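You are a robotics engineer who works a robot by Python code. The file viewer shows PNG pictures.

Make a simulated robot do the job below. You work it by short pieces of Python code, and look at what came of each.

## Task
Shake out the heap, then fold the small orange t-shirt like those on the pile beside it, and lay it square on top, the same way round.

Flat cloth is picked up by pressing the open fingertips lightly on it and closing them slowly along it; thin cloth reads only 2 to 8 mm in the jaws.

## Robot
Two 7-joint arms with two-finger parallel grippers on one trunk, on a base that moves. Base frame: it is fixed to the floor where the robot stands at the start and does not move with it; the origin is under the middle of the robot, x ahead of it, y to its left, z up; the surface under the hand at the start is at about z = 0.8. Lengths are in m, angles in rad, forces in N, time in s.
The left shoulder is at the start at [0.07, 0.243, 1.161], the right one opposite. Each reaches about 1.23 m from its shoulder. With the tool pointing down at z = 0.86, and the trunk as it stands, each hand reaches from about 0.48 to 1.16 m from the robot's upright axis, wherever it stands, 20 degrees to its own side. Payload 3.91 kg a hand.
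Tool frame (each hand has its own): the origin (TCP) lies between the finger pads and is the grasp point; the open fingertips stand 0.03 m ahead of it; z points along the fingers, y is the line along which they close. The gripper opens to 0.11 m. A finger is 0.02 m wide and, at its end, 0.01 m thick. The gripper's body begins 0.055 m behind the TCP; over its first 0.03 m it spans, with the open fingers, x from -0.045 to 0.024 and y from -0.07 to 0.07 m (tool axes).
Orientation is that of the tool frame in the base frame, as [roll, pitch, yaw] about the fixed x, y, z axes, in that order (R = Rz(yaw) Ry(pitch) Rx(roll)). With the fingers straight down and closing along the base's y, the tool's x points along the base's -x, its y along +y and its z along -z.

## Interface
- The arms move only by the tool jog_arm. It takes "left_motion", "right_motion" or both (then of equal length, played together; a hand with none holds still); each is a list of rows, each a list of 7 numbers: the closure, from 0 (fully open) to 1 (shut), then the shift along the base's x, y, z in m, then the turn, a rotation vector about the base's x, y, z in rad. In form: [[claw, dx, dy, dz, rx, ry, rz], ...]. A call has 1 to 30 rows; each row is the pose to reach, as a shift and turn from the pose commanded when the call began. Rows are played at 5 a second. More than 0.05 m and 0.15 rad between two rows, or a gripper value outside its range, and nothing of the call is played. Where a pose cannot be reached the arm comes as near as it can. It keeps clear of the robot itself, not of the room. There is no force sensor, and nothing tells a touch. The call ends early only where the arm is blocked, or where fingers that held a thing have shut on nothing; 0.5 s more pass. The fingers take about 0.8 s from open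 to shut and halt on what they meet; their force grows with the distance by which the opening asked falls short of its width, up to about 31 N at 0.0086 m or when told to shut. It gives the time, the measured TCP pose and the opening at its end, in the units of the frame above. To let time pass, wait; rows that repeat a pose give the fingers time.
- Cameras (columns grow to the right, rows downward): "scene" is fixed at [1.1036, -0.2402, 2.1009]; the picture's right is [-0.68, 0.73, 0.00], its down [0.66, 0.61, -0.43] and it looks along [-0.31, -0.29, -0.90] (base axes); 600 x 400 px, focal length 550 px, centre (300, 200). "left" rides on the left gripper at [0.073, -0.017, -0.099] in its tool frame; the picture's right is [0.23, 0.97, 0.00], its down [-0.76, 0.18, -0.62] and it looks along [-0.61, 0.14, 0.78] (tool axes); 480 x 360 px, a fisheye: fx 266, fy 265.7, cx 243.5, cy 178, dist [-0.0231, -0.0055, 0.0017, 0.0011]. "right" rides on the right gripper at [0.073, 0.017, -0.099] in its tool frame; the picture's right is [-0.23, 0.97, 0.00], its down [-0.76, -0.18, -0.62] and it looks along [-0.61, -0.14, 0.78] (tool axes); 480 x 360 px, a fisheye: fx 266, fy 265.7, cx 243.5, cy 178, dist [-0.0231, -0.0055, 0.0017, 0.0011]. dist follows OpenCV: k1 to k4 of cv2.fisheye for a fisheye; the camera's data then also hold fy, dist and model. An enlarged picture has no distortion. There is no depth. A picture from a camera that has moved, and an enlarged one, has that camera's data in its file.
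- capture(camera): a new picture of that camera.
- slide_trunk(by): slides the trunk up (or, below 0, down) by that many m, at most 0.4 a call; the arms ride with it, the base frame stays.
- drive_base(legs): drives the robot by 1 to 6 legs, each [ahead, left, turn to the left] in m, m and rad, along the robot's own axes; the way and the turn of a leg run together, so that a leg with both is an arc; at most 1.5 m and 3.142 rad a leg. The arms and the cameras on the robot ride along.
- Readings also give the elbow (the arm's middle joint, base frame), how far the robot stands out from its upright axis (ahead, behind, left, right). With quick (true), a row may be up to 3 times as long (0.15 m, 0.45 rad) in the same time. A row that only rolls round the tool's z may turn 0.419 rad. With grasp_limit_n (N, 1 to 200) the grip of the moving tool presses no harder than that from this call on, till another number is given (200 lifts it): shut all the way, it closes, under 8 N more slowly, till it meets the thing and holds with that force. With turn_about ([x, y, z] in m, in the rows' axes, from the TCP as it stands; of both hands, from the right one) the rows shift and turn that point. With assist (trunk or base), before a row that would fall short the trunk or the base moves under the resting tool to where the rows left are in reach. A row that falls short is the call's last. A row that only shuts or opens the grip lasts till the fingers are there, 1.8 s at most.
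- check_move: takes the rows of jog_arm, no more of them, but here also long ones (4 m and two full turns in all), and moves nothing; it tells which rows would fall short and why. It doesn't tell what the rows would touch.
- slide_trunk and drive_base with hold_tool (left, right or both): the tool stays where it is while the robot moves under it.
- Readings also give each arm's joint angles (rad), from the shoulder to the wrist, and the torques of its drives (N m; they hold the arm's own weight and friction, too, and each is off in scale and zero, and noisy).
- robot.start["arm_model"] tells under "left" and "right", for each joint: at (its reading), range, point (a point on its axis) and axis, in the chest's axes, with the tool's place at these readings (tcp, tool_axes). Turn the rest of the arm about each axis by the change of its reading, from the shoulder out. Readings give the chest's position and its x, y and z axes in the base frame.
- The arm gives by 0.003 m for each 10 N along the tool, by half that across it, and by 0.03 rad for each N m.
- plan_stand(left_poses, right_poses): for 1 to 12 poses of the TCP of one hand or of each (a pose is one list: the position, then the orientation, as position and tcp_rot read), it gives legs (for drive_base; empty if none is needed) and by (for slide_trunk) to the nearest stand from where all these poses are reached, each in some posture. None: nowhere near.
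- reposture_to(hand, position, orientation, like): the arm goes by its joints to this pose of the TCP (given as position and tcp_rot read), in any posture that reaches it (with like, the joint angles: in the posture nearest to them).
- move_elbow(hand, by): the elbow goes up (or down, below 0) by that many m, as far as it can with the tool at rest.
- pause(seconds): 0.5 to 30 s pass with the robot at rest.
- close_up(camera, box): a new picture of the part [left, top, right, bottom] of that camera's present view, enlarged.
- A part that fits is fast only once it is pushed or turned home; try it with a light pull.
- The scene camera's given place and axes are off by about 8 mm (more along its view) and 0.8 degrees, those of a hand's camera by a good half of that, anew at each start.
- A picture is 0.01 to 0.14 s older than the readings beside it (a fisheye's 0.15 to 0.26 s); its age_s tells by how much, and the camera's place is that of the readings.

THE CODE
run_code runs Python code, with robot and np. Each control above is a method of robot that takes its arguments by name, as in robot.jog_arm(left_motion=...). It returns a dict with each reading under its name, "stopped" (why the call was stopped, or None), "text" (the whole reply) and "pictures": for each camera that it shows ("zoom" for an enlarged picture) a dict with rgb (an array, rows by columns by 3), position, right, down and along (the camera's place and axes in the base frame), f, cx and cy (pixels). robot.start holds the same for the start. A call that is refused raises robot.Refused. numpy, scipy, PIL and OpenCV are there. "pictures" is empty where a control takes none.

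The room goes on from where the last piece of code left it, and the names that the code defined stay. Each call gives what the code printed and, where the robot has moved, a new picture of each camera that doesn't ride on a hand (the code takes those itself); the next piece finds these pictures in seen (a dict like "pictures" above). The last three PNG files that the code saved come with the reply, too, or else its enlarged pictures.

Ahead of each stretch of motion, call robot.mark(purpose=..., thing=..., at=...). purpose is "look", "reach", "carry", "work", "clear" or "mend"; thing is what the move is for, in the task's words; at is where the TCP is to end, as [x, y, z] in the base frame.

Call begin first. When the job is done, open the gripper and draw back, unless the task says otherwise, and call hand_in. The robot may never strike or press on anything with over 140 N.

Request:
begin()

```text
The code runs in /workdir/runs/start0.
clock: 0.0
left_position: [0.7937, -0.0922, 1.0949]
left_tcp_rot: [3.14, -0.002, -3.14]
left_width: 0.1101
left_joint angles: [1.566, 0.286, -1.314, 1.546, -1.588, 1.82, -1.885]
left_joint torques: [54.33, -1.53, 24.79, 3.81, 0.06, 0.35, 0.65]
left_elbow: [0.599, 0.361, 1.167]
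right_position: [0.5158, -0.5315, 1.1358]
right_tcp_rot: [3.14, -0.002, -3.142]
right_width: 0.1101
right_joint angles: [0.3, 1.78, -0.052, 2.182, -1.267, 1.655, -2.555]
right_joint torques: [12.76, 36.66, 18.83, -4.64, -0.24, 0.5, 0.23]
right_elbow: [0.073, -0.772, 1.278]
trunk travel left (down, up): [-0.606, 0.334]
robot x, y, heading: [-0.0023, 0.0026, 0.006]
stands out: [0.85, 0.27, 0.44, 0.87]
chest position: [0.0094, -0.0048, 1.1599]
chest axes: [[1.0, 0.0, -0.0081], [0.0, 1.0, 0.0042], [0.0081, -0.0042, 1.0]]
at 0 s; pictures: scene
```

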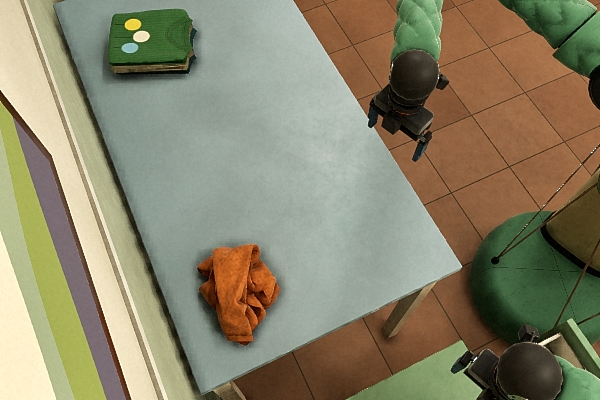

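```python
import numpy as np, cv2
from PIL import Image
print(robot.start.keys())
for k,v in robot.start.items():
    if k not in('pictures','text'): print(k, v)
p=robot.start['pictures']['scene']
print({k:v for k,v in p.items() if k!='rgb'})
a=robot.close_up(camera='scene',box=[90,0,210,90])
b=robot.close_up(camera='scene',box=[170,230,310,360])
print(a['text']); print({k:v for k,v in a['pictures']['zoom'].items() if k!='rgb'})
```

```text
dict_keys(['stopped', 'text', 'clock', 'left_position', 'left_tcp_rot', 'left_width', 'left_joint angles', 'left_joint torques', 'left_elbow', 'right_position', 'right_tcp_rot', 'right_width', 'right_joint angles', 'right_joint torques', 'right_elbow', 'trunk travel left (down, up)', 'robot x, y, heading', 'stands out', 'chest position', 'chest axes', 'pictures', 'arm_model'])
stopped None
clock 0.0
left_position [0.7937, -0.0922, 1.0949]
left_tcp_rot [3.14, -0.002, -3.14]
left_width 0.1101
left_joint angles [1.566, 0.286, -1.314, 1.546, -1.588, 1.82, -1.885]
left_joint torques [54.33, -1.53, 24.79, 3.81, 0.06, 0.35, 0.65]
left_elbow [0.599, 0.361, 1.167]
right_position [0.5158, -0.5315, 1.1358]
right_tcp_rot [3.14, -0.002, -3.142]
right_width 0.1101
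right_joint angles [0.3, 1.78, -0.052, 2.182, -1.267, 1.655, -2.555]
right_joint torques [12.76, 36.66, 18.83, -4.64, -0.24, 0.5, 0.23]
right_elbow [0.073, -0.772, 1.278]
trunk travel left (down, up) [-0.606, 0.334]
robot x, y, heading [-0.0023, 0.0026, 0.006]
stands out [0.85, 0.27, 0.44, 0.87]
chest position [0.0094, -0.0048, 1.1599]
chest axes [[1.0, 0.0, -0.0081], [0.0, 1.0, 0.0042], [0.0081, -0.0042, 1.0]]
arm_model {'left': {'at': [1.56504, 0.28676, -1.31423, 1.54584, -1.58877, 1.82038, -1.88408], 'range': [[-1.15192, 2.96706], [-0.40143, 2.56563], [-2.56563, 2.56563], [0.03491, 2.51327], [-2.86234, 2.86234], [-2.00713, 2.00713], [-3.00197, 3.00197]], 'point': [[0.0606, 0.1607, 0.0006], [0.0606, 0.2473, 0.0002], [0.2162, 0.2932, 0.0004], [0.5894, 0.3659, 0.0104], [0.6722, 0.2304, 0.0514], [0.7729, -0.0817, 0.1391], [0.7738, -0.0821, 0.0841]], 'axis': [[0.0, -1.0, 0.0042], [-0.0023, 0.0042, 1.0], [-0.9592, -0.2828, -0.0011], [0.074, -0.2475, -0.9661], [-0.2968, 0.9193, -0.2583], [0.9506, 0.3103, 0.012], [-0.015, 0.0073, 0.9999]], 'slides': [False, False, False, False, False, False, False], 'tcp': [0.7758, -0.0831, -0.0509], 'tool_axes': [[-0.9999, -0.0021, -0.015], [-0.002, 1.0, -0.0073], [0.015, -0.0073, -0.9999]]}, 'right': {'at': [0.30037, 1.78093, -0.05201, 2.18184, -1.26624, 1.6551, -2.55446], 'range': [[-1.15192, 2.96706], [-0.40143, 2.56563], [-2.56563, 2.56563], [0.03491, 2.51327], [-2.86234, 2.86234], [-2.00713, 2.00713], [-3.00197, 3.00197]], 'point': [[0.0606, -0.151, 0.0019], [0.0606, -0.2377, 0.0022], [0.0503, -0.3962, 0.0351], [0.0622, -0.7665, 0.1214], [0.2132, -0.7081, 0.1477], [0.4944, -0.5206, 0.1791], [0.4952, -0.521, 0.1241]], 'axis': [[0.0, -1.0, 0.0042], [-0.9528, -0.0012, -0.3037], [-0.0634, -0.9772, 0.2028], [-0.247, 0.2122, 0.9455], [0.8284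, 0.5525, 0.0924], [-0.5537, 0.8326, -0.0144], [0.0149, -0.0074, -0.9999]], 'slides': [False, False, False, False, False, False, False], 'tcp': [0.4972, -0.522, -0.0109], 'tool_axes': [[-0.9999, 0.0001, -0.0149], [0.0002, 1.0, -0.0074], [0.0149, -0.0074, -0.9999]]}}
{'position': array([ 1.1036, -0.2402,  2.1009]), 'right': array([-0.6797,  0.7335,  0.    ]), 'down': array([ 0.6636,  0.6149, -0.426 ]), 'along': array([-0.3124, -0.2895, -0.9047]), 'f': 549.5, 'cx': 300.0, 'cy': 200.0, 'age_s': 0.042}
4.44 times; it has an f, cx and cy of its own
{'position': array([ 1.1036, -0.2402,  2.1009]), 'right': array([-0.6797,  0.7335,  0.    ]), 'down': array([ 0.6636,  0.6149, -0.426 ]), 'along': array([-0.3124, -0.2895, -0.9047]), 'f': 2442.2, 'cx': 966.7, 'cy': 888.9, 'age_s': 0.042}
at 0 s; pictures: 002_zoom.png, 003_zoom.png
```

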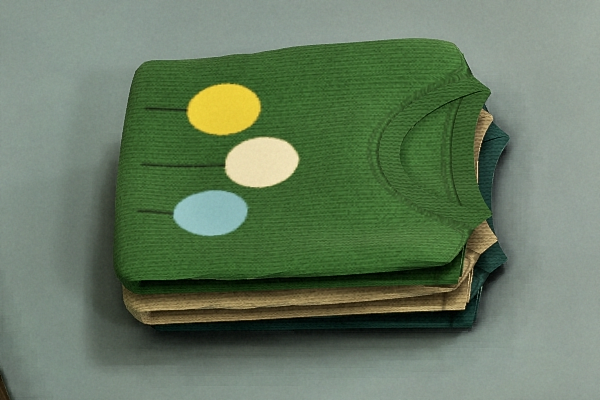

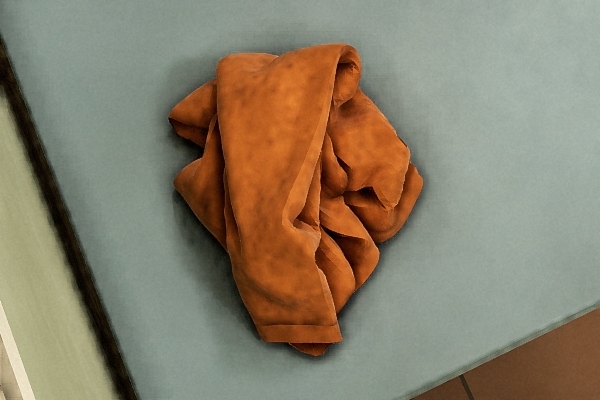

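```python
def ray(p,u,v):
    return np.array(p['along'])+np.array(p['right'])*(u-p['cx'])/p['f']+np.array(p['down'])*(v-p['cy'])/p['f']
def hit(p,u,v,z=0.8):
    r=ray(p,u,v); o=np.array(p['position']); return o+r*(z-o[2])/r[2]
def proj(p,P):
    P=np.asarray(P,float); d=P-np.array(p['position'])
    x=d@np.array(p['right']); y=d@np.array(p['down']); z=d@np.array(p['along'])
    if p.get('dist') is not None:
        a=x/z;b=y/z; r=np.sqrt(x*x+y*y); th=np.arctan2(r,z); k=p['dist']
        td=th*(1+k[0]*th**2+k[1]*th**4+k[2]*th**6+k[3]*th**8)
        s=td/np.maximum(r,1e-9)
        return np.stack([p['cx']+p['f']*x*s,p['cy']+p.get('fy',p['f'])*y*s],-1)
    return np.stack([p['cx']+p['f']*x/z,p['cy']+p['f']*y/z],-1)
def top(p,x0,x1,y0,y1,z=0.8,res=0.002,grid=0.1,name=None):
    # picture: up=+x, left=+y
    xs=np.arange(x1,x0,-res); ys=np.arange(y1,y0,-res)
    X,Y=np.meshgrid(xs,ys,indexing='ij')
    uv=proj(p,np.stack([X,Y,np.full_like(X,z)],-1)).astype(np.float32)
    im=cv2.remap(p['rgb'],uv[...,0],uv[...,1],cv2.INTER_CUBIC)
    im=np.ascontiguousarray(im)
    if grid:
        ov=im.copy()
        for gx in np.arange(np.ceil(x0/grid)*grid,x1,grid):
            r=int(round((x1-gx)/res)); cv2.line(ov,(0,r),(im.shape[1],r),(255,255,255),1)
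        for gy in np.arange(np.ceil(y0/grid)*grid,y1,grid):
            c=int(round((y1-gy)/res)); cv2.line(ov,(c,0),(c,im.shape[0]),(255,255,255),1)
        im=cv2.addWeighted(im,0.75,ov,0.25,0)
        for gx in np.arange(np.ceil(x0/grid)*grid,x1,grid):
            r=int(round((x1-gx)/res)); cv2.putText(im,'%.2f'%gx,(2,r-2),0,0.4,(255,255,0),1)
        for gy in np.arange(np.ceil(y0/grid)*grid,y1,grid):
            c=int(round((y1-gy)/res)); cv2.putText(im,'%.2f'%gy,(c+2,12),0,0.4,(255,255,0),1)
    if name: Image.fromarray(im).save(name)
    return im
P0=robot.start['pictures']['scene']
for uv in [(461,267),(202,394),(293,0),(62,0),(238,295),(150,40),(420,130),(520,380)]:
    print(uv,hit(P0,*uv).round(3))
top(P0,0,1.5,-1.9,0.3,res=0.002,name='top.png')
```

```text
(461, 267) [ 0.518 -0.24   0.8  ]
(202, 394) [ 1.157 -0.491  0.8  ]
(293, 0) [ 0.157 -1.147  0.8  ]
(62, 0) [ 0.653 -1.682  0.8  ]
(238, 295) [ 0.943 -0.594  0.8  ]
(150, 40) [ 0.57  -1.355  0.8  ]
(420, 130) [ 0.269 -0.558  0.8  ]
(520, 380) [0.646 0.016 0.8  ]
at 0 s; pictures: top.png
```

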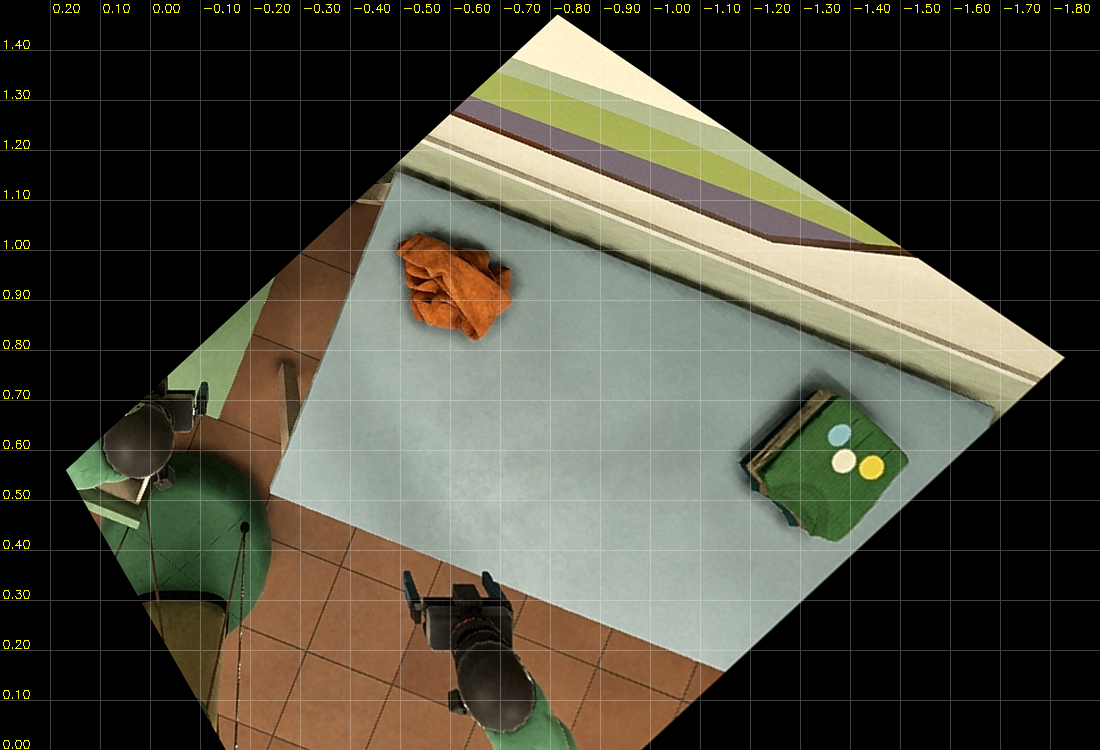

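```python
l=robot.capture(camera='left')['pictures']['left']; r=robot.capture(camera='right')['pictures']['right']
print({k:v for k,v in l.items() if k!='rgb'})
print({k:v for k,v in r.items() if k!='rgb'})
Image.fromarray(np.hstack([l['rgb'],r['rgb']])).resize((1440,540),Image.LANCZOS).save('lr.png')
z=robot.close_up(camera='scene',box=[330,200,600,400])
Image.fromarray(z['pictures']['zoom']['rgb']).save('z.png')
```

```text
{'position': array([ 0.7198, -0.1094,  1.1946]), 'right': array([-0.2292,  0.9734,  0.001 ]), 'down': array([0.7629, 0.1789, 0.6212]), 'along': array([ 0.6045,  0.1431, -0.7836]), 'f': 266.0, 'cx': 243.5, 'cy': 178.0, 'fy': 265.7, 'dist': array([-0.0231, -0.0055,  0.0017,  0.0011]), 'model': 'fisheye', 'age_s': 0.175}
{'position': array([ 0.4429, -0.5144,  1.2344]), 'right': array([ 2.277e-01,  9.737e-01, -3.000e-04]), 'down': array([ 0.7632, -0.1782,  0.621 ]), 'along': array([ 0.6047, -0.1416, -0.7838]), 'f': 266.0, 'cx': 243.5, 'cy': 178.0, 'fy': 265.7, 'dist': array([-0.0231, -0.0055,  0.0017,  0.0011]), 'model': 'fisheye', 'age_s': 0.246}
at 0 s; pictures: lr.png, z.png
```

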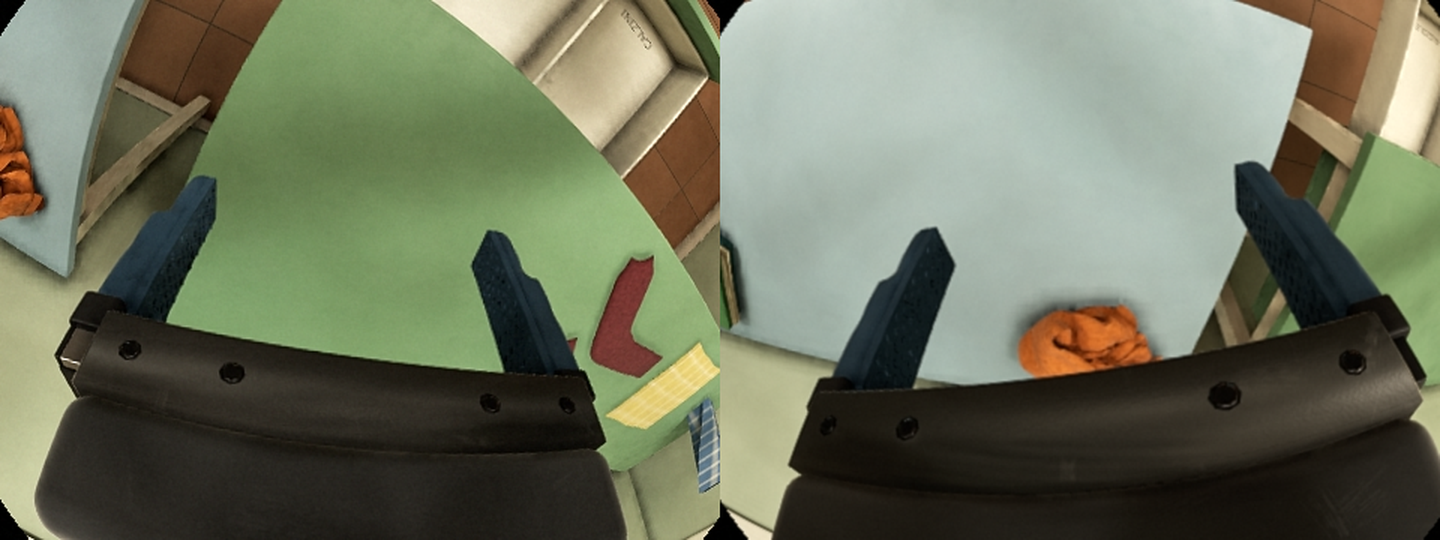

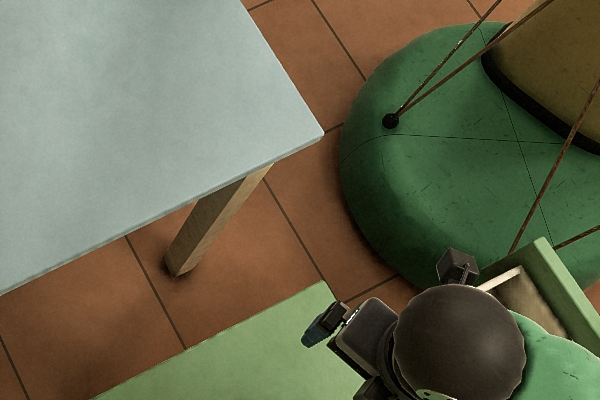

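```python
def ray(p,u,v):
    if p.get('dist') is not None:
        a=(u-p['cx'])/p['f']; b=(v-p['cy'])/p.get('fy',p['f']); td=np.hypot(a,b); th=td; k=p['dist']
        for _ in range(20):
            th=td/(1+k[0]*th**2+k[1]*th**4+k[2]*th**6+k[3]*th**8)
        s=np.sin(th)/max(td,1e-9)
        return np.array(p['along'])*np.cos(th)+np.array(p['right'])*a*s+np.array(p['down'])*b*s
    d=np.array(p['along'])+np.array(p['right'])*(u-p['cx'])/p['f']+np.array(p['down'])*(v-p['cy'])/p['f']
    return d/np.linalg.norm(d)
def tri(obs):
    A=np.zeros((3,3));b=np.zeros(3)
    for p,u,v in obs:
        d=ray(p,u,v); M=np.eye(3)-np.outer(d,d); A+=M; b+=M@np.array(p['position'])
    X=np.linalg.solve(A,b)
    return X,[np.linalg.norm(np.cross(X-np.array(p['position']),ray(p,u,v))).round(4) for p,u,v in obs]
print(tri([(P0,461.5,267),(r,394,20)]))
print(tri([(P0,202,394),(l,47,184)]))
a=robot.close_up(camera='scene',box=[185,238,295,350])['pictures']['zoom']
print(a['rgb'].shape)
Image.fromarray(a['rgb']).resize((a['rgb'].shape[1]*2,a['rgb'].shape[0]*2),Image.LANCZOS).save('heap.png')
b=robot.close_up(camera='scene',box=[102,4,202,84])['pictures']['zoom']
Image.fromarray(b['rgb']).resize((b['rgb'].shape[1]*2,b['rgb'].shape[0]*2),Image.LANCZOS).save('pile.png')
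PILE0=b
c=robot.close_up(camera='right',box=[180,170,320,270])['pictures']['zoom']
Image.fromarray(c['rgb']).save('heap_r.png')
```

```text
(array([ 0.50275166, -0.24008001,  0.76457336]), [np.float64(0.002), np.float64(0.002)])
(array([ 1.15387001, -0.49473938,  0.80012838]), [np.float64(0.0049), np.float64(0.0049)])
(400, 600, 3)
at 0 s; pictures: heap.png, pile.png, heap_r.png
```

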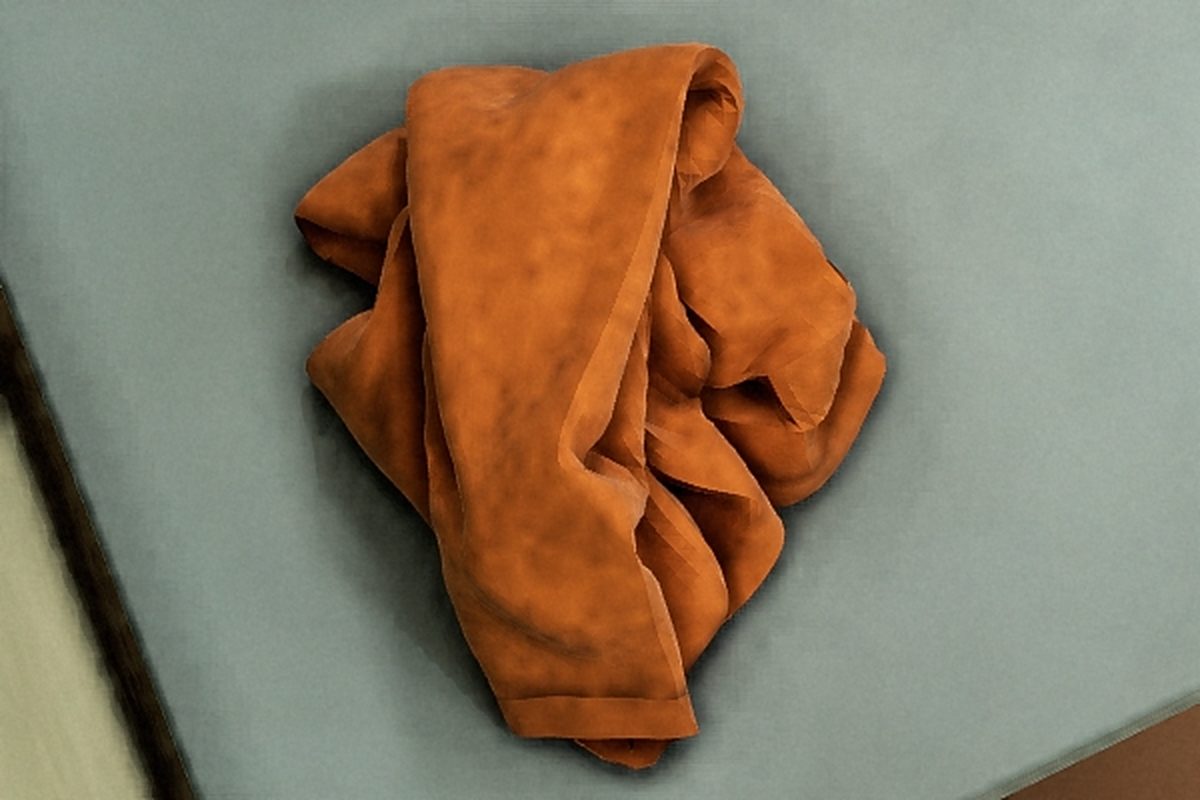

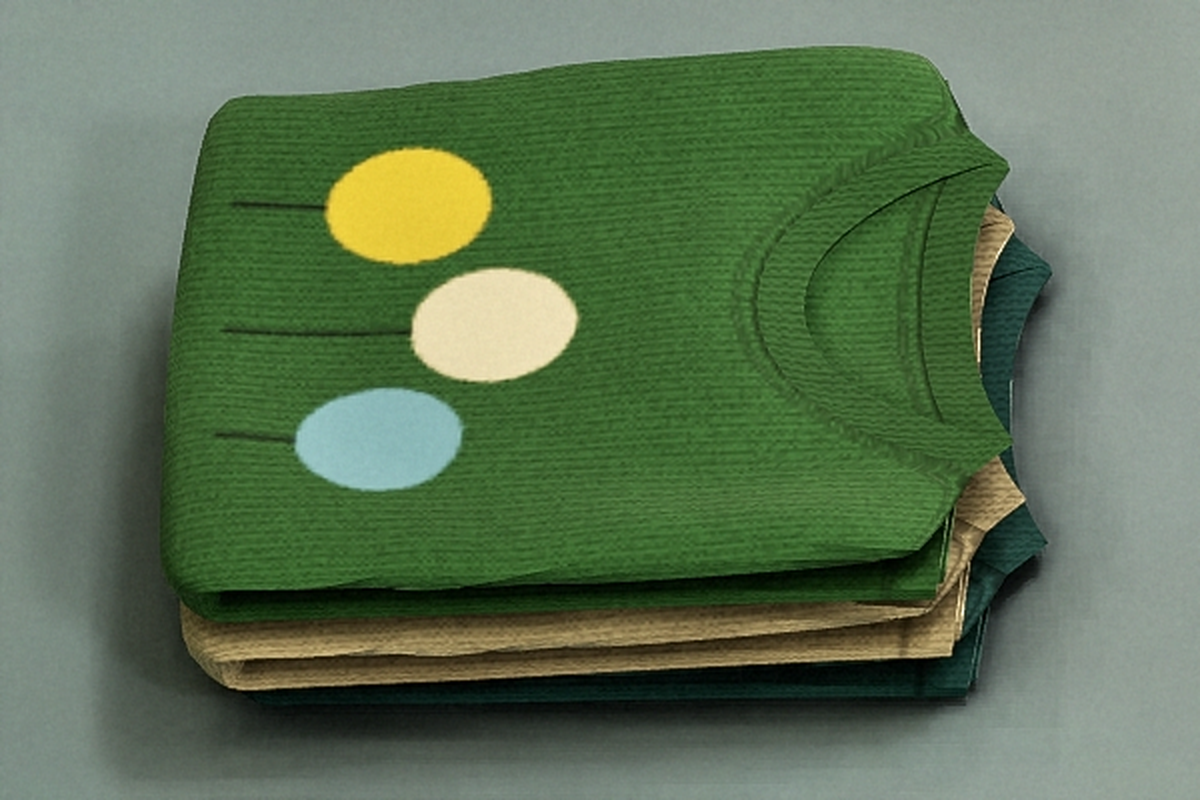

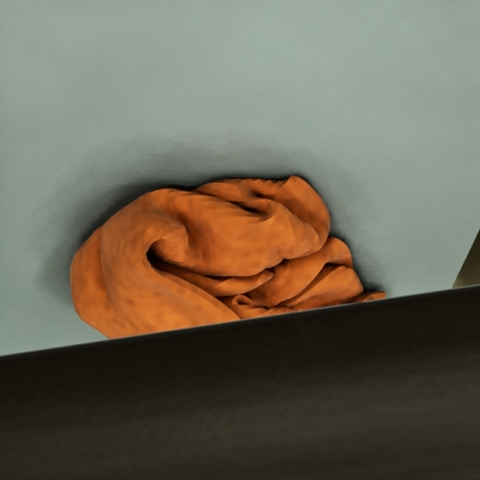

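```python
from scipy.spatial.transform import Rotation as Rot
def Rm(rpy): return Rot.from_euler('xyz',rpy).as_matrix()
S=robot.start
def tips(S,h):
    R=Rm(S[h+'_tcp_rot']); p=np.array(S[h+'_position']); w=S[h+'_width']/2
    return np.array([p+R@np.array([x,s*(w+y),0.03]) for s in(-1,1) for x in(-0.01,0.01) for y in (0,0.01)])
def zoom(cam,box,name=None,pts=None,scale=2):
    z=robot.close_up(camera=cam,box=[int(b) for b in box])['pictures']['zoom']
    im=cv2.resize(z['rgb'],None,fx=scale,fy=scale,interpolation=cv2.INTER_CUBIC)
    if pts is not None:
        for q in proj(z,pts): cv2.circle(im,(int(q[0]*scale),int(q[1]*scale)),3,(255,0,0),-1)
    if name: Image.fromarray(im).save(name)
    return z
zr=zoom('scene',[350,95,450,170],'zr.png',tips(S,'right'))
zl=zoom('scene',[430,325,530,400],'zl.png',tips(S,'left'))
im=np.hstack([cv2.resize(l['rgb'],None,fx=2,fy=2,interpolation=cv2.INTER_CUBIC),cv2.resize(r['rgb'],None,fx=2,fy=2,interpolation=cv2.INTER_CUBIC)])
for q in proj(l,tips(S,'left')): cv2.circle(im,(int(q[0]*2),int(q[1]*2)),2,(255,0,0),-1)
for q in proj(r,tips(S,'right')): cv2.circle(im,(int(q[0]*2)+960,int(q[1]*2)),2,(255,0,0),-1)
Image.fromarray(im).save('lr.png')
```

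```text
at 0 s; pictures: zr.png, zl.png, lr.png
```

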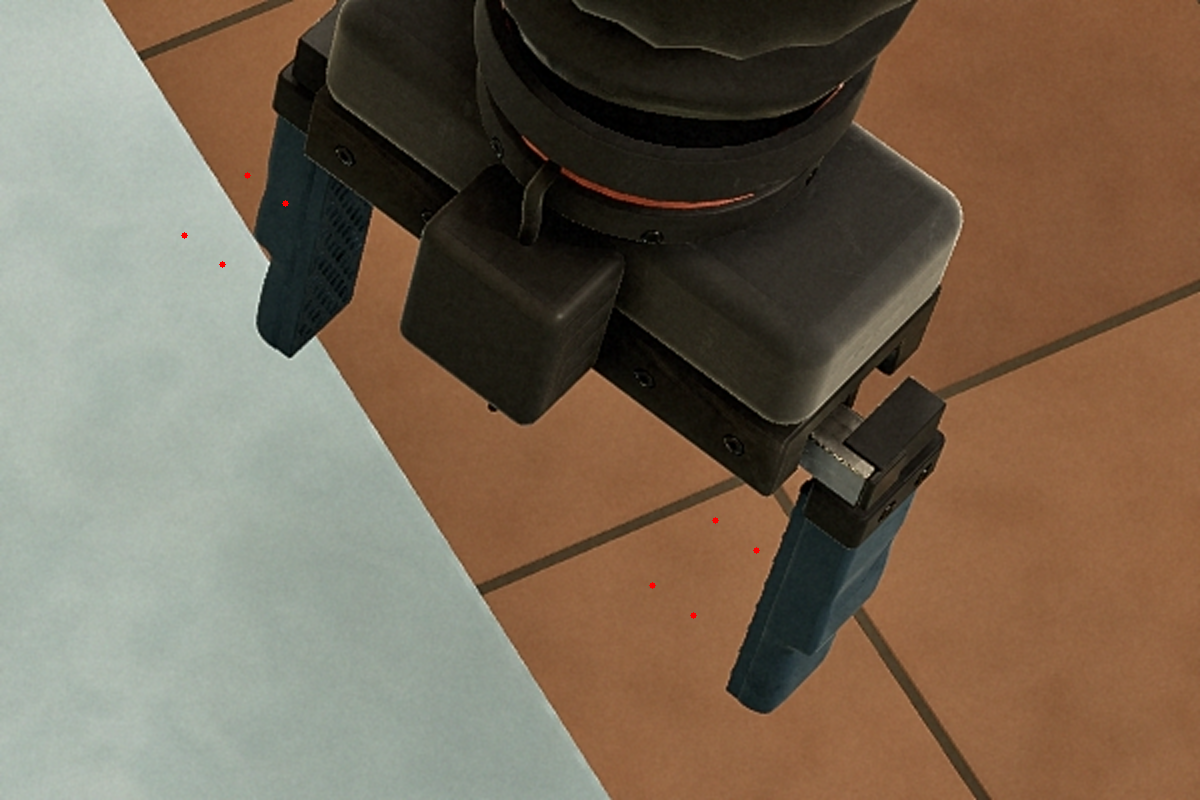

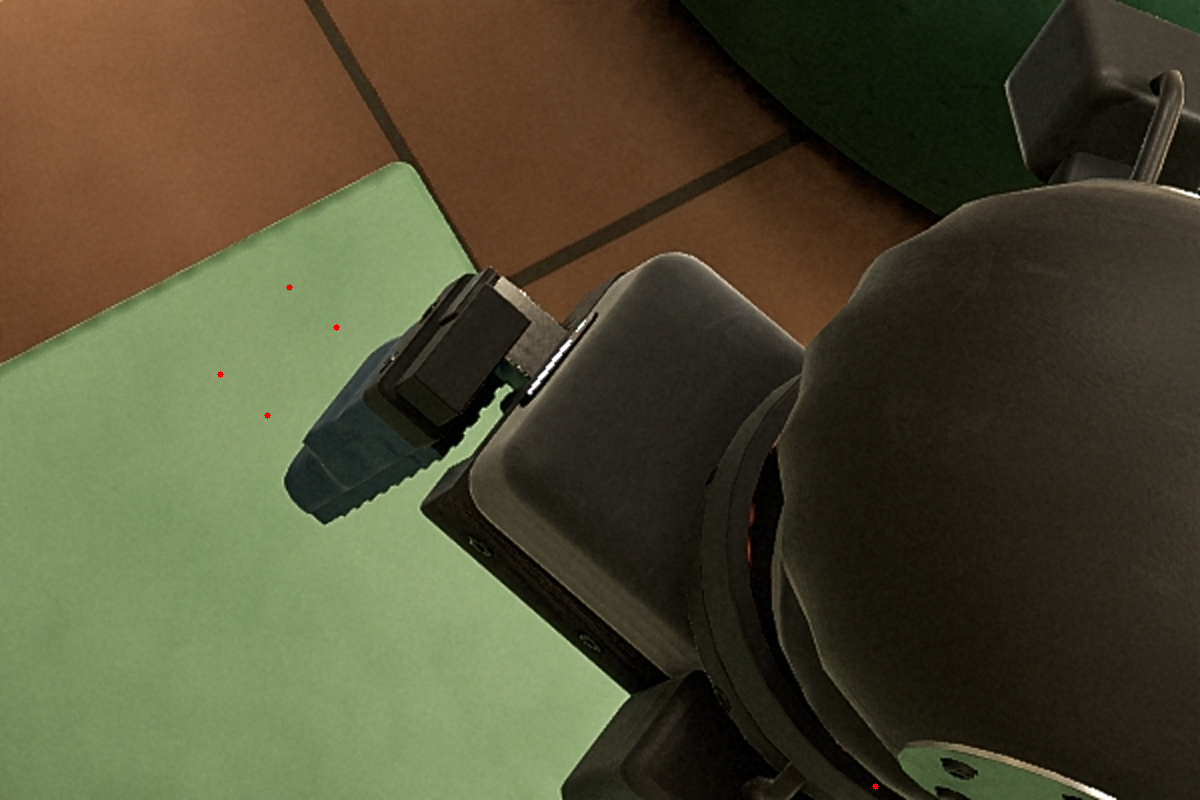

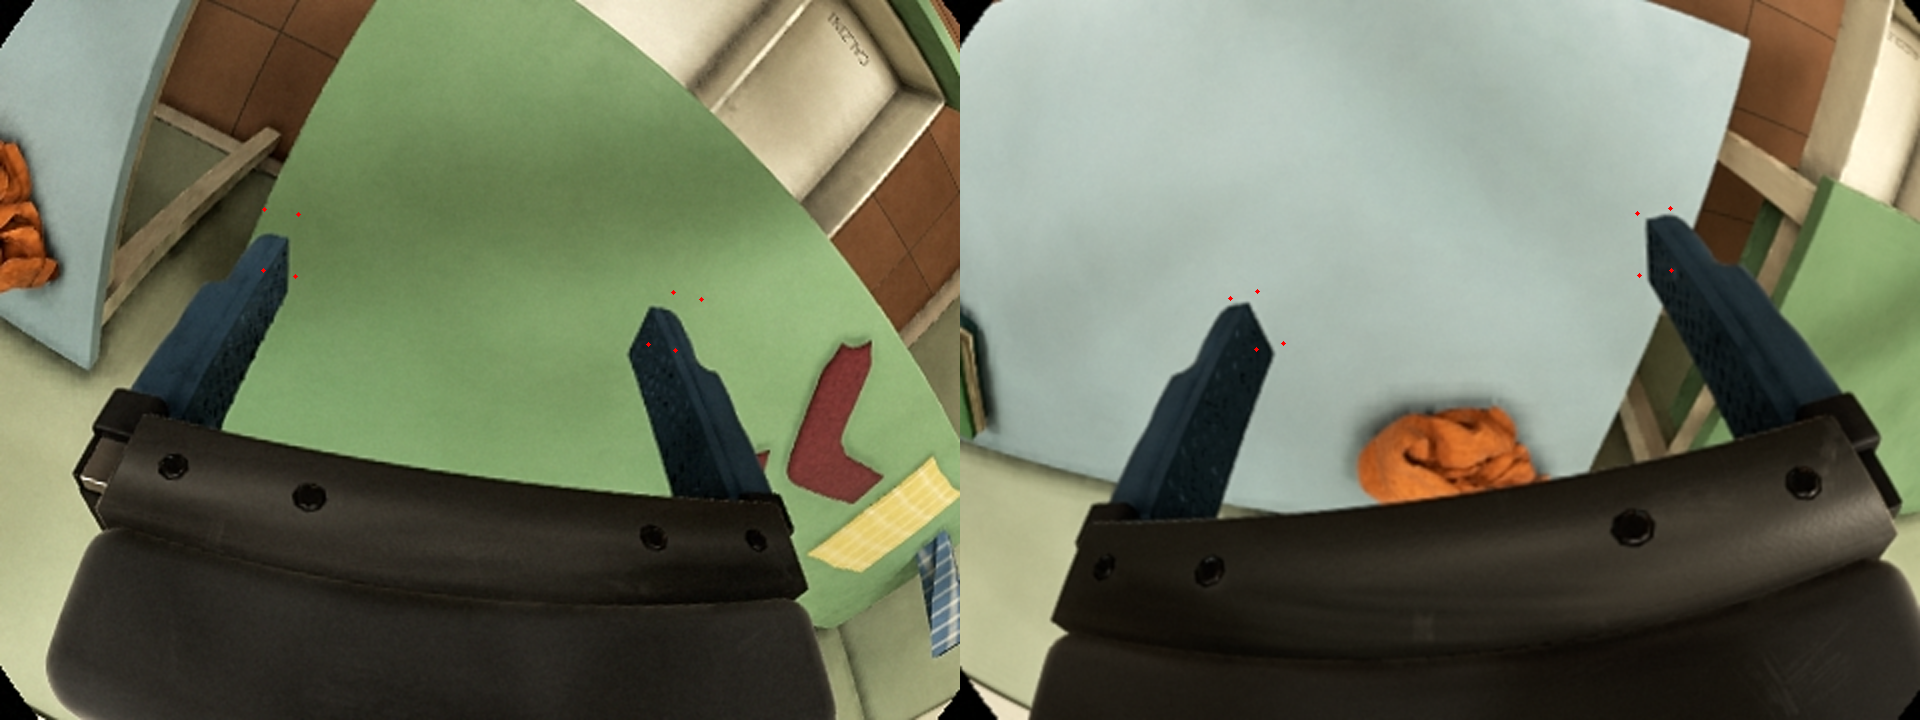

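```python
def gridim(im,scale=1,step=50):
    im=cv2.resize(im,None,fx=scale,fy=scale,interpolation=cv2.INTER_CUBIC); ov=im.copy()
    for x in range(0,im.shape[1],step): cv2.line(ov,(x,0),(x,im.shape[0]),(255,255,255),1)
    for y in range(0,im.shape[0],step): cv2.line(ov,(0,y),(im.shape[1],y),(255,255,255),1)
    return cv2.addWeighted(im,0.85,ov,0.15,0)
Z={}
Z['s1']=zoom('scene',[420,240,520,360]); Z['s2']=zoom('scene',[160,335,260,400])
Z['r1']=zoom('right',[350,0,460,110]); Z['l1']=zoom('left',[0,110,110,220])
Z['rA']=zoom('right',[100,120,190,210]); Z['rB']=zoom('right',[310,80,400,170])
Z['lA']=zoom('left',[100,90,190,180]); Z['lB']=zoom('left',[285,125,375,215])
for k in Z: print(k,Z[k]['rgb'].shape, Z[k]['f'],Z[k]['cx'],Z[k]['cy'],Z[k].get('dist'))
Image.fromarray(np.vstack([Z['s1']['rgb'],Z['s2']['rgb']])).save('a.png')
Image.fromarray(np.hstack([Z['r1']['rgb'],Z['l1']['rgb']])).save('b.png')
Image.fromarray(np.vstack([np.hstack([Z['rA']['rgb'],Z['rB']['rgb']]),np.hstack([Z['lA']['rgb'],Z['lB']['rgb']])])).save('c.png')
```

```text
s1 (400, 600, 3) 1831.7 -266.7 -133.3 None
s2 (400, 600, 3) 3297.0 840.0 -800.0 None
r1 (480, 480, 3) 465.0 -203.2 585.8 None
l1 (480, 480, 3) 554.7 786.9 283.7 None
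rA (480, 480, 3) 1164.0 717.8 306.0 None
rB (480, 480, 3) 1037.9 -266.0 489.4 None
lA (480, 480, 3) 1116.5 707.5 452.4 None
lB (480, 480, 3) 1215.7 -191.5 281.5 None
at 0 s; pictures: a.png, b.png, c.png
```

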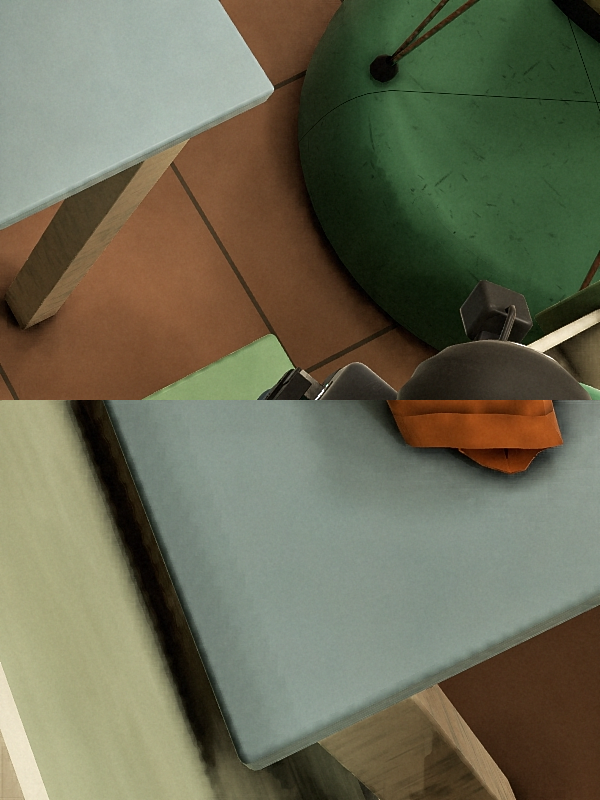

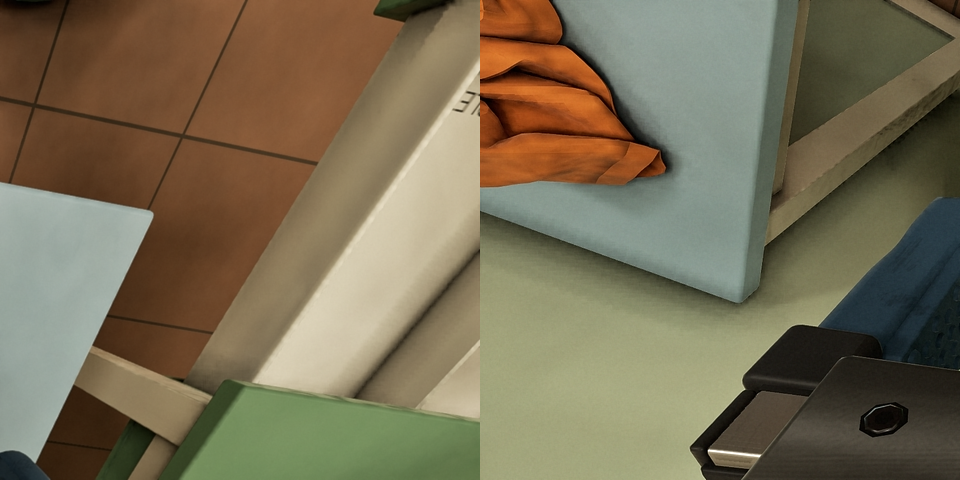

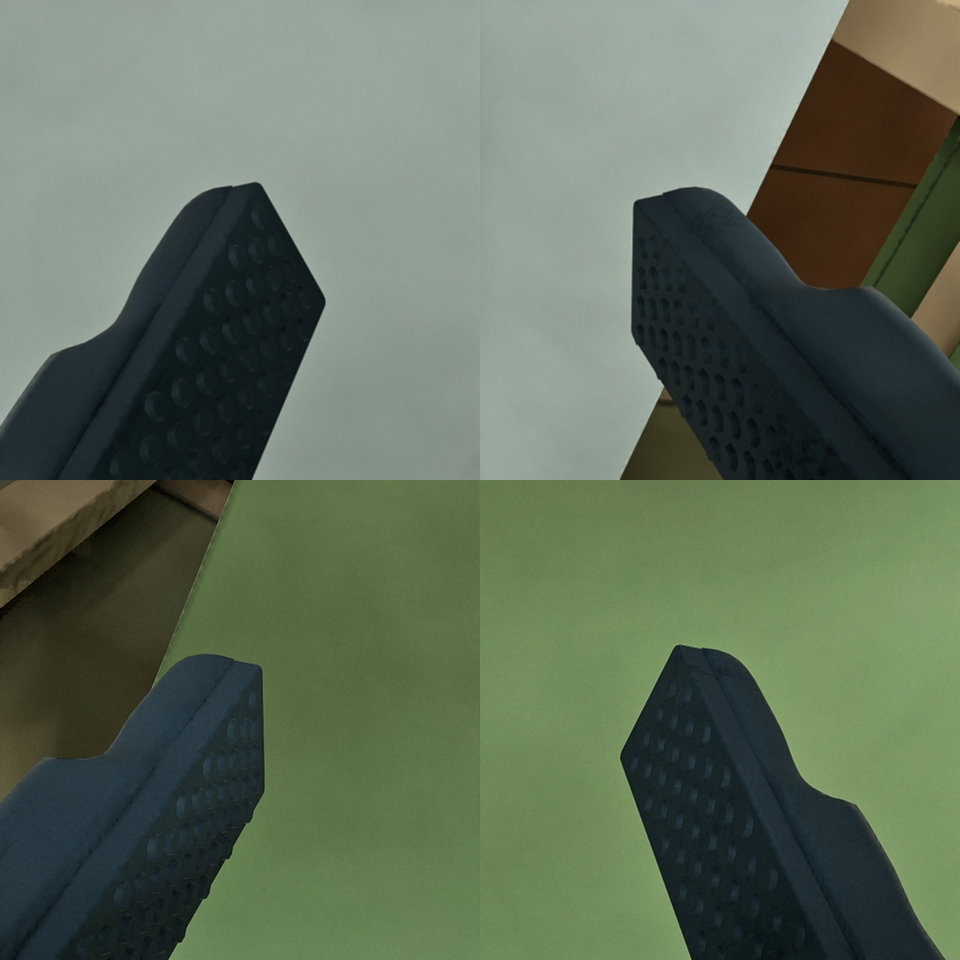

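```python
from scipy.optimize import least_squares
CAL={'scene':np.zeros(6),'left':np.zeros(6),'right':np.zeros(6)}
def corr(p,cam,c=None):
    c=CAL[cam] if c is None else c
    A=np.stack([p['right'],p['down'],p['along']],1).astype(float)
    U_,_,V_=np.linalg.svd(A); A=U_@V_
    q=dict(p); B=A@Rot.from_rotvec(c[:3]).as_matrix()
    q['position']=np.array(p['position'])+A@c[3:]; q['right'],q['down'],q['along']=B[:,0],B[:,1],B[:,2]
    return q
def slim(p): return {k:v for k,v in p.items() if k!='rgb'}
def tipc(S,h,sx,sy,hw=0.009):
    R=Rm(S[h+'_tcp_rot']); return np.array(S[h+'_position'])+R@np.array([sx*hw,sy*S[h+'_width']/2,0.03])
OBS=[]
def ob(cam,p,uv,pt,sig=1.5): OBS.append((cam,slim(p),np.array(uv,float),pt,sig))
ob('scene',zr,(290/2,357/2),('tip',S,'right',-1,-1),3); ob('scene',zr,(352/2,300/2),('tip',S,'right',1,-1),3); ob('scene',zr,(727/2,689/2),('tip',S,'right',-1,1),3)
ob('scene',zl,(325/2,524/2),('tip',S,'left',-1,-1),3)
ob('right',Z['rA'],(258,181),('tip',S,'right',1,-1),3); ob('right',Z['rA'],(326,302),('tip',S,'right',-1,-1),3)
ob('right',Z['rB'],(634-480,200),('tip',S,'right',1,1),3); ob('right',Z['rB'],(631-480,332),('tip',S,'right',-1,1),3)
ob('left',Z['lA'],(262,665-480),('tip',S,'left',1,-1),3); ob('left',Z['lA'],(265,792-480),('tip',S,'left',-1,-1),3)
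ob('left',Z['lB'],(678-480,644-480),('tip',S,'left',1,1),3); ob('left',Z['lB'],(620-480,757-480),('tip',S,'left',-1,1),3)
ob('scene',Z['s1'],(274,89),'T_nl',2); ob('right',Z['r1'],(153,211),'T_nl',1.5)
ob('scene',Z['s2'],(247,765-400),'T_fl',3); ob('left',Z['l1'],(742-480,304),'T_fl',2)
ob('scene',Z['s1'],(275,333),'dress',2); ob('right',Z['r1'],(226,379),'dress',2)
ob('scene',Z['s2'],(563,446-400),'slv',3); ob('left',Z['l1'],(660-480,150),'slv',4)
def bundle(verbose=True):
    global PTS,ZT
    names=sorted({o[3] for o in OBS if isinstance(o[3],str)})
    X0=[]
    for n in names:
        oo=[(corr(o[1],o[0]),*o[2]) for o in OBS if isinstance(o[3],str) and o[3]==n]
        X0.append(tri(oo)[0] if len(oo)>1 else hit(oo[0][0],oo[0][1],oo[0][2],0 if n.startswith('F_') else 0.79))
    cams=['scene','left','right']
    def f(x,split=False):
        res=[];C={c:x[6*i:6*i+6] for i,c in enumerate(cams)}; zt,hw,dz=x[18:21]; X=x[21:].reshape(-1,3)
        for cam,p,uv,pt,sig in OBS:
            if isinstance(pt,str): P=X[names.index(pt)]
            elif pt[0]=='tip': P=tipc(pt[1],pt[2],pt[3],pt[4],hw)+Rm(pt[1][pt[2]+'_tcp_rot'])[:,2]*dz
            else: P=np.array(pt[1])
            res+=list((proj(corr(p,cam,C[cam]),P)-uv)/sig)
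        n=len(res)
        for c in cams:
            k=1 if c=='scene' else 0.6
            res+=list(C[c][:3]/(0.010*k))+list(C[c][3:]/(np.array([0.006,0.006,0.012])*k))
        res+=[(hw-0.0095)/0.001,dz/0.001,(zt-0.8)/0.05]
        for i,nm in enumerate(names):
            if nm.startswith('T_'): res.append((X[i,2]-zt)/0.001)
            if nm.startswith('F_'): res.append(X[i,2]/0.001)
        return (np.array(res),n) if split else np.array(res)
    x0=np.concatenate([CAL[c] for c in cams]+[[0.79,0.009,0]]+X0)
    s=least_squares(f,x0,x_scale=0.01)
    cov=np.linalg.inv(s.jac.T@s.jac); sd=np.sqrt(np.diag(cov))
    for i,c in enumerate(cams): CAL[c]=s.x[6*i:6*i+6]
    PTS={n:s.x[21+3*i:24+3*i] for i,n in enumerate(names)}; ZT=s.x[18]
    if verbose:
        for i,c in enumerate(cams): print(c,CAL[c].round(4),sd[6*i:6*i+6].round(4))
        print('zt,hw,dz',s.x[18:21].round(4),sd[18:21].round(4)); print({k:v.round(4) for k,v in PTS.items()})
        rr,n=f(s.x,True); print(rr[:n].round(1))
bundle()
```

```text
scene [ 0.0119 -0.0081 -0.0078 -0.0033 -0.004  -0.0028] [0.0043 0.004  0.0027 0.0046 0.0052 0.0029]
left [ 0.0008  0.0005  0.0063  0.0048 -0.0035 -0.0074] [0.0047 0.0034 0.0029 0.0006 0.001  0.0009]
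right [ 0.0011  0.0054  0.0041 -0.0006 -0.0029  0.0071] [0.0049 0.0044 0.003  0.0007 0.0009 0.0009]
zt,hw,dz [ 7.962e-01  9.600e-03 -2.000e-04] [0.0035 0.0002 0.001 ]
{'T_fl': array([ 1.1541, -0.5118,  0.7962]), 'T_nl': array([ 0.5005, -0.2612,  0.7962]), 'dress': array([ 0.6455, -0.1554,  0.779 ]), 'slv': array([ 0.9896, -0.5083,  0.8064])}
[ 0.3  0.5  0.1  0.3 -1.  -0.9  0.5  0.1 -0.  -0.3 -0.1 -0.6 -0.   0.1
  0.1  0.7  0.1 -0.2 -0.  -0.4 -0.1  0.3  0.2  0.2  1.7 -0.3 -0.7  0.6
  0.   0.2 -0.2 -0.1 -1.7  0.2  1.2 -1.  -0.  -0.2  0.2  0.2]
at 0 s; pictures: none, as the robot has not moved
```

```python
O=PTS['T_nl'].copy(); O[2]=0
d=PTS['T_fl']-PTS['T_nl']; TH=np.arctan2(d[1],d[0]); print(np.degrees(TH))
RT=Rot.from_euler('z',TH).as_matrix()
def B(p): return np.asarray(p,float)@RT.T+O      # table -> base
def T(p): return (np.asarray(p,float)-O)@RT      # base -> table
def top(p,x0,x1,y0,y1,z=None,res=0.002,grid=0.1,name=None,pts=None):
    z=ZT if z is None else z
    xs=np.arange(x1,x0,-res); ys=np.arange(y1,y0,-res)
    X,Y=np.meshgrid(xs,ys,indexing='ij')
    uv=proj(p,B(np.stack([X,Y,np.full_like(X,z)],-1))).astype(np.float32)
    im=np.ascontiguousarray(cv2.remap(p['rgb'],uv[...,0],uv[...,1],cv2.INTER_CUBIC))
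    if grid:
        ov=im.copy()
        gxs=np.arange(np.ceil(x0/grid)*grid,x1,grid); gys=np.arange(np.ceil(y0/grid)*grid,y1,grid)
        for gx in gxs:
            r_=int(round((x1-gx)/res)); cv2.line(ov,(0,r_),(im.shape[1],r_),(255,255,255),1)
        for gy in gys:
            c_=int(round((y1-gy)/res)); cv2.line(ov,(c_,0),(c_,im.shape[0]),(255,255,255),1)
        im=cv2.addWeighted(im,0.8,ov,0.2,0)
        for gx in gxs: cv2.putText(im,'%.2f'%gx,(2,int(round((x1-gx)/res))-2),0,0.45,(255,255,0),1)
        for gy in gys: cv2.putText(im,'%.2f'%gy,(int(round((y1-gy)/res))+2,12),0,0.45,(255,255,0),1)
    if pts is not None:
        for q in pts: cv2.circle(im,(int((y1-q[1])/res),int((x1-q[0])/res)),3,(255,0,255),-1)
    if name: Image.fromarray(im).save(name)
    return im
top(corr(P0,'scene'),-0.3,0.8,-1.6,0.3,name='top.png',res=0.0016)
print('robot',T([0,0,0]),'dresser',T(PTS['dress']),'cam',T(P0['position']))
top(corr(PILE0,'scene'),0.25,0.7,-1.25,-0.8,z=0.86,res=0.0006,grid=0.05,name='pile.png')
hz=zoom('scene',[175,235,300,355])
top(corr(hz,'scene'),0.35,0.72,-0.38,0.02,z=0.82,res=0.0005,grid=0.05,name='heap.png');
```

```text
-20.972957703072762
robot [-0.56087666  0.06476551  0.        ] dresser [0.09746661 0.15074364 0.77902645] cam [0.55558338 0.23548744 2.1009    ]
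at 0 s; pictures: top.png, pile.png, heap.png
```

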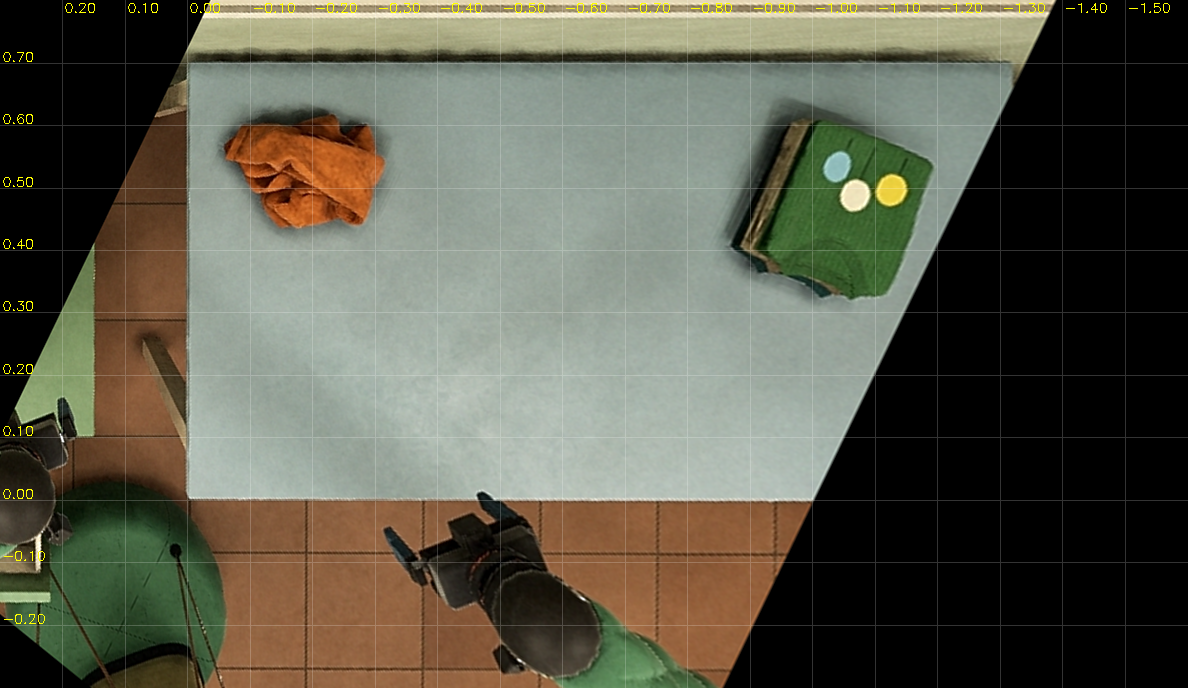

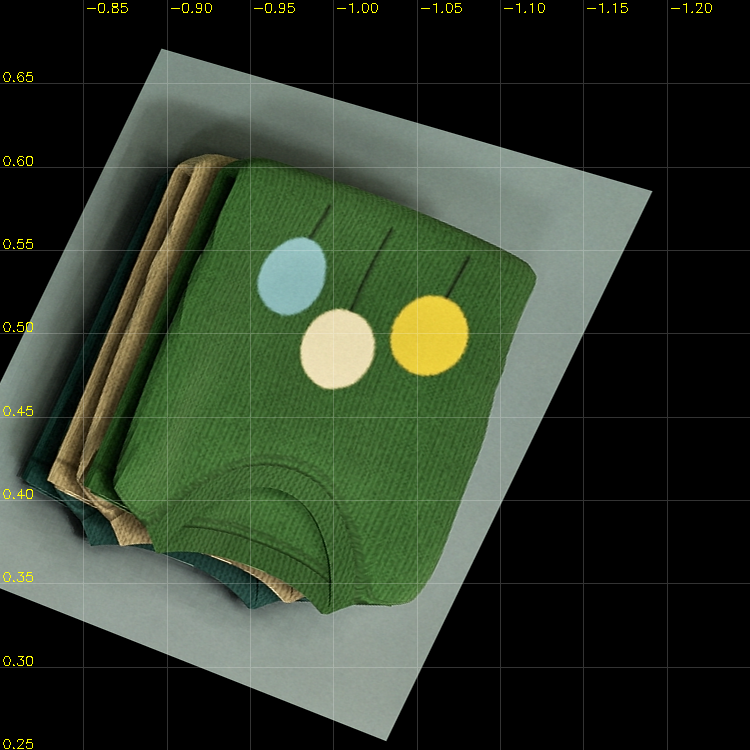

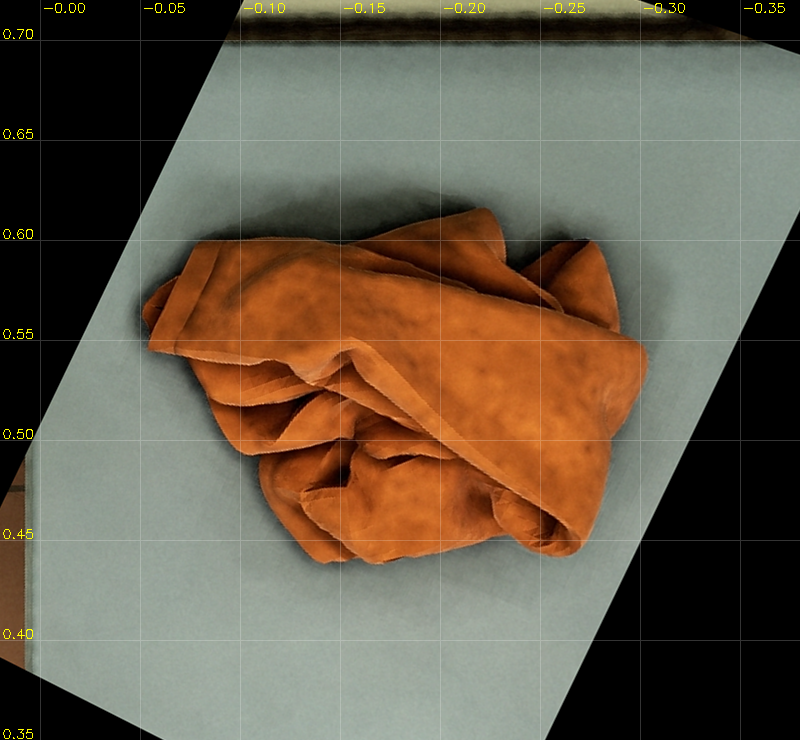

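```python
LAST=dict(robot.start); CMD={}; CLAW={'left':0.0,'right':0.0}
def sync(S,hands=('left','right')):
    for h in hands: CMD[h]=(np.array(S[h+'_position'],float),Rm(S[h+'_tcp_rot']))
def show(S):
    for h in('left','right'):
        print(h,'T',T(S[h+'_position']).round(4),'w',S[h+'_width'],'err',(np.array(S[h+'_position'])-CMD[h][0]).round(4),'elbowT',T(S[h+'_elbow']).round(2),'q',np.round(S[h+'_joint angles'],2))
    print('stopped',S['stopped'],'clock',S['clock'],'chest z',S['chest position'][2])
def drive_to(X,Y,hd,**kw):
    global LAST
    x,y,h=LAST['robot x, y, heading']; g=B([X,Y,0]); dth=TH+hd-h
    dd=Rot.from_euler('z',-h).apply(g-np.array([x,y,0]))[:2]
    V=np.eye(2) if abs(dth)<1e-6 else np.array([[np.sin(dth),-(1-np.cos(dth))],[1-np.cos(dth),np.sin(dth)]])/dth
    v=np.linalg.solve(V,dd); print('leg',v,dth)
    LAST=robot.drive_base(legs=[[float(v[0]),float(v[1]),float(dth)]],**kw); sync(LAST); show(LAST)
    x,y,h=LAST['robot x, y, heading']; print('robot T',T([x,y,0]).round(3),np.degrees(h-TH).round(2))
sync(LAST)
robot.mark(purpose='reach',thing='the heap (orange t-shirt)',at=B([0.567,-0.08,0.83]).round(3).tolist())
drive_to(-0.42,-0.43,0)
print(LAST['text'])
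```

```text
leg [ 0.04995401 -0.51741019] -0.3720471658001269
left T [ 0.3784 -0.5144  1.095 ] w 0.1101 err [0. 0. 0.] elbowT [ 0.18 -0.06  1.17] q [ 1.57  0.29 -1.31  1.54 -1.59  1.82 -1.88]
right T [ 0.105  -0.9566  1.1352] w 0.1101 err [0. 0. 0.] elbowT [-0.33 -1.2   1.27] q [ 0.3   1.78 -0.05  2.18 -1.27  1.66 -2.56]
stopped None clock 4.4 chest z 1.1599
robot T [-0.416 -0.429  0.   ] 0.75
clock: 4.4
left_position: [0.6697, -0.877, 1.095]
left_tcp_rot: [3.138, -0.002, 2.787]
left_width: 0.1101
left_joint angles: [1.566, 0.286, -1.314, 1.545, -1.588, 1.822, -1.885]
left_joint torques: [54.81, -1.71, 24.49, 4.28, 0.21, 0.26, 0.5]
left_elbow: [0.645, -0.384, 1.167]
right_position: [0.2562, -1.192, 1.1352]
right_tcp_rot: [3.138, -0.003, 2.785]
right_width: 0.1101
right_joint angles: [0.302, 1.777, -0.052, 2.18, -1.267, 1.658, -2.555]
right_joint torques: [13.54, 37.63, 18.64, -4.87, -0.14, 0.39, 0.33]
right_elbow: [-0.242, -1.263, 1.275]
trunk travel left (down, up): [-0.606, 0.334]
robot x, y, heading: [-0.0415, -0.5129, -0.353]
stands out: [0.85, 0.27, 0.44, 0.87]
chest position: [-0.0348, -0.5215, 1.1599]
chest axes: [[0.9372, -0.3487, -0.0081], [0.3487, 0.9372, 0.0044], [0.006, -0.007, 1.0]]
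at 4 s; pictures: scene
```

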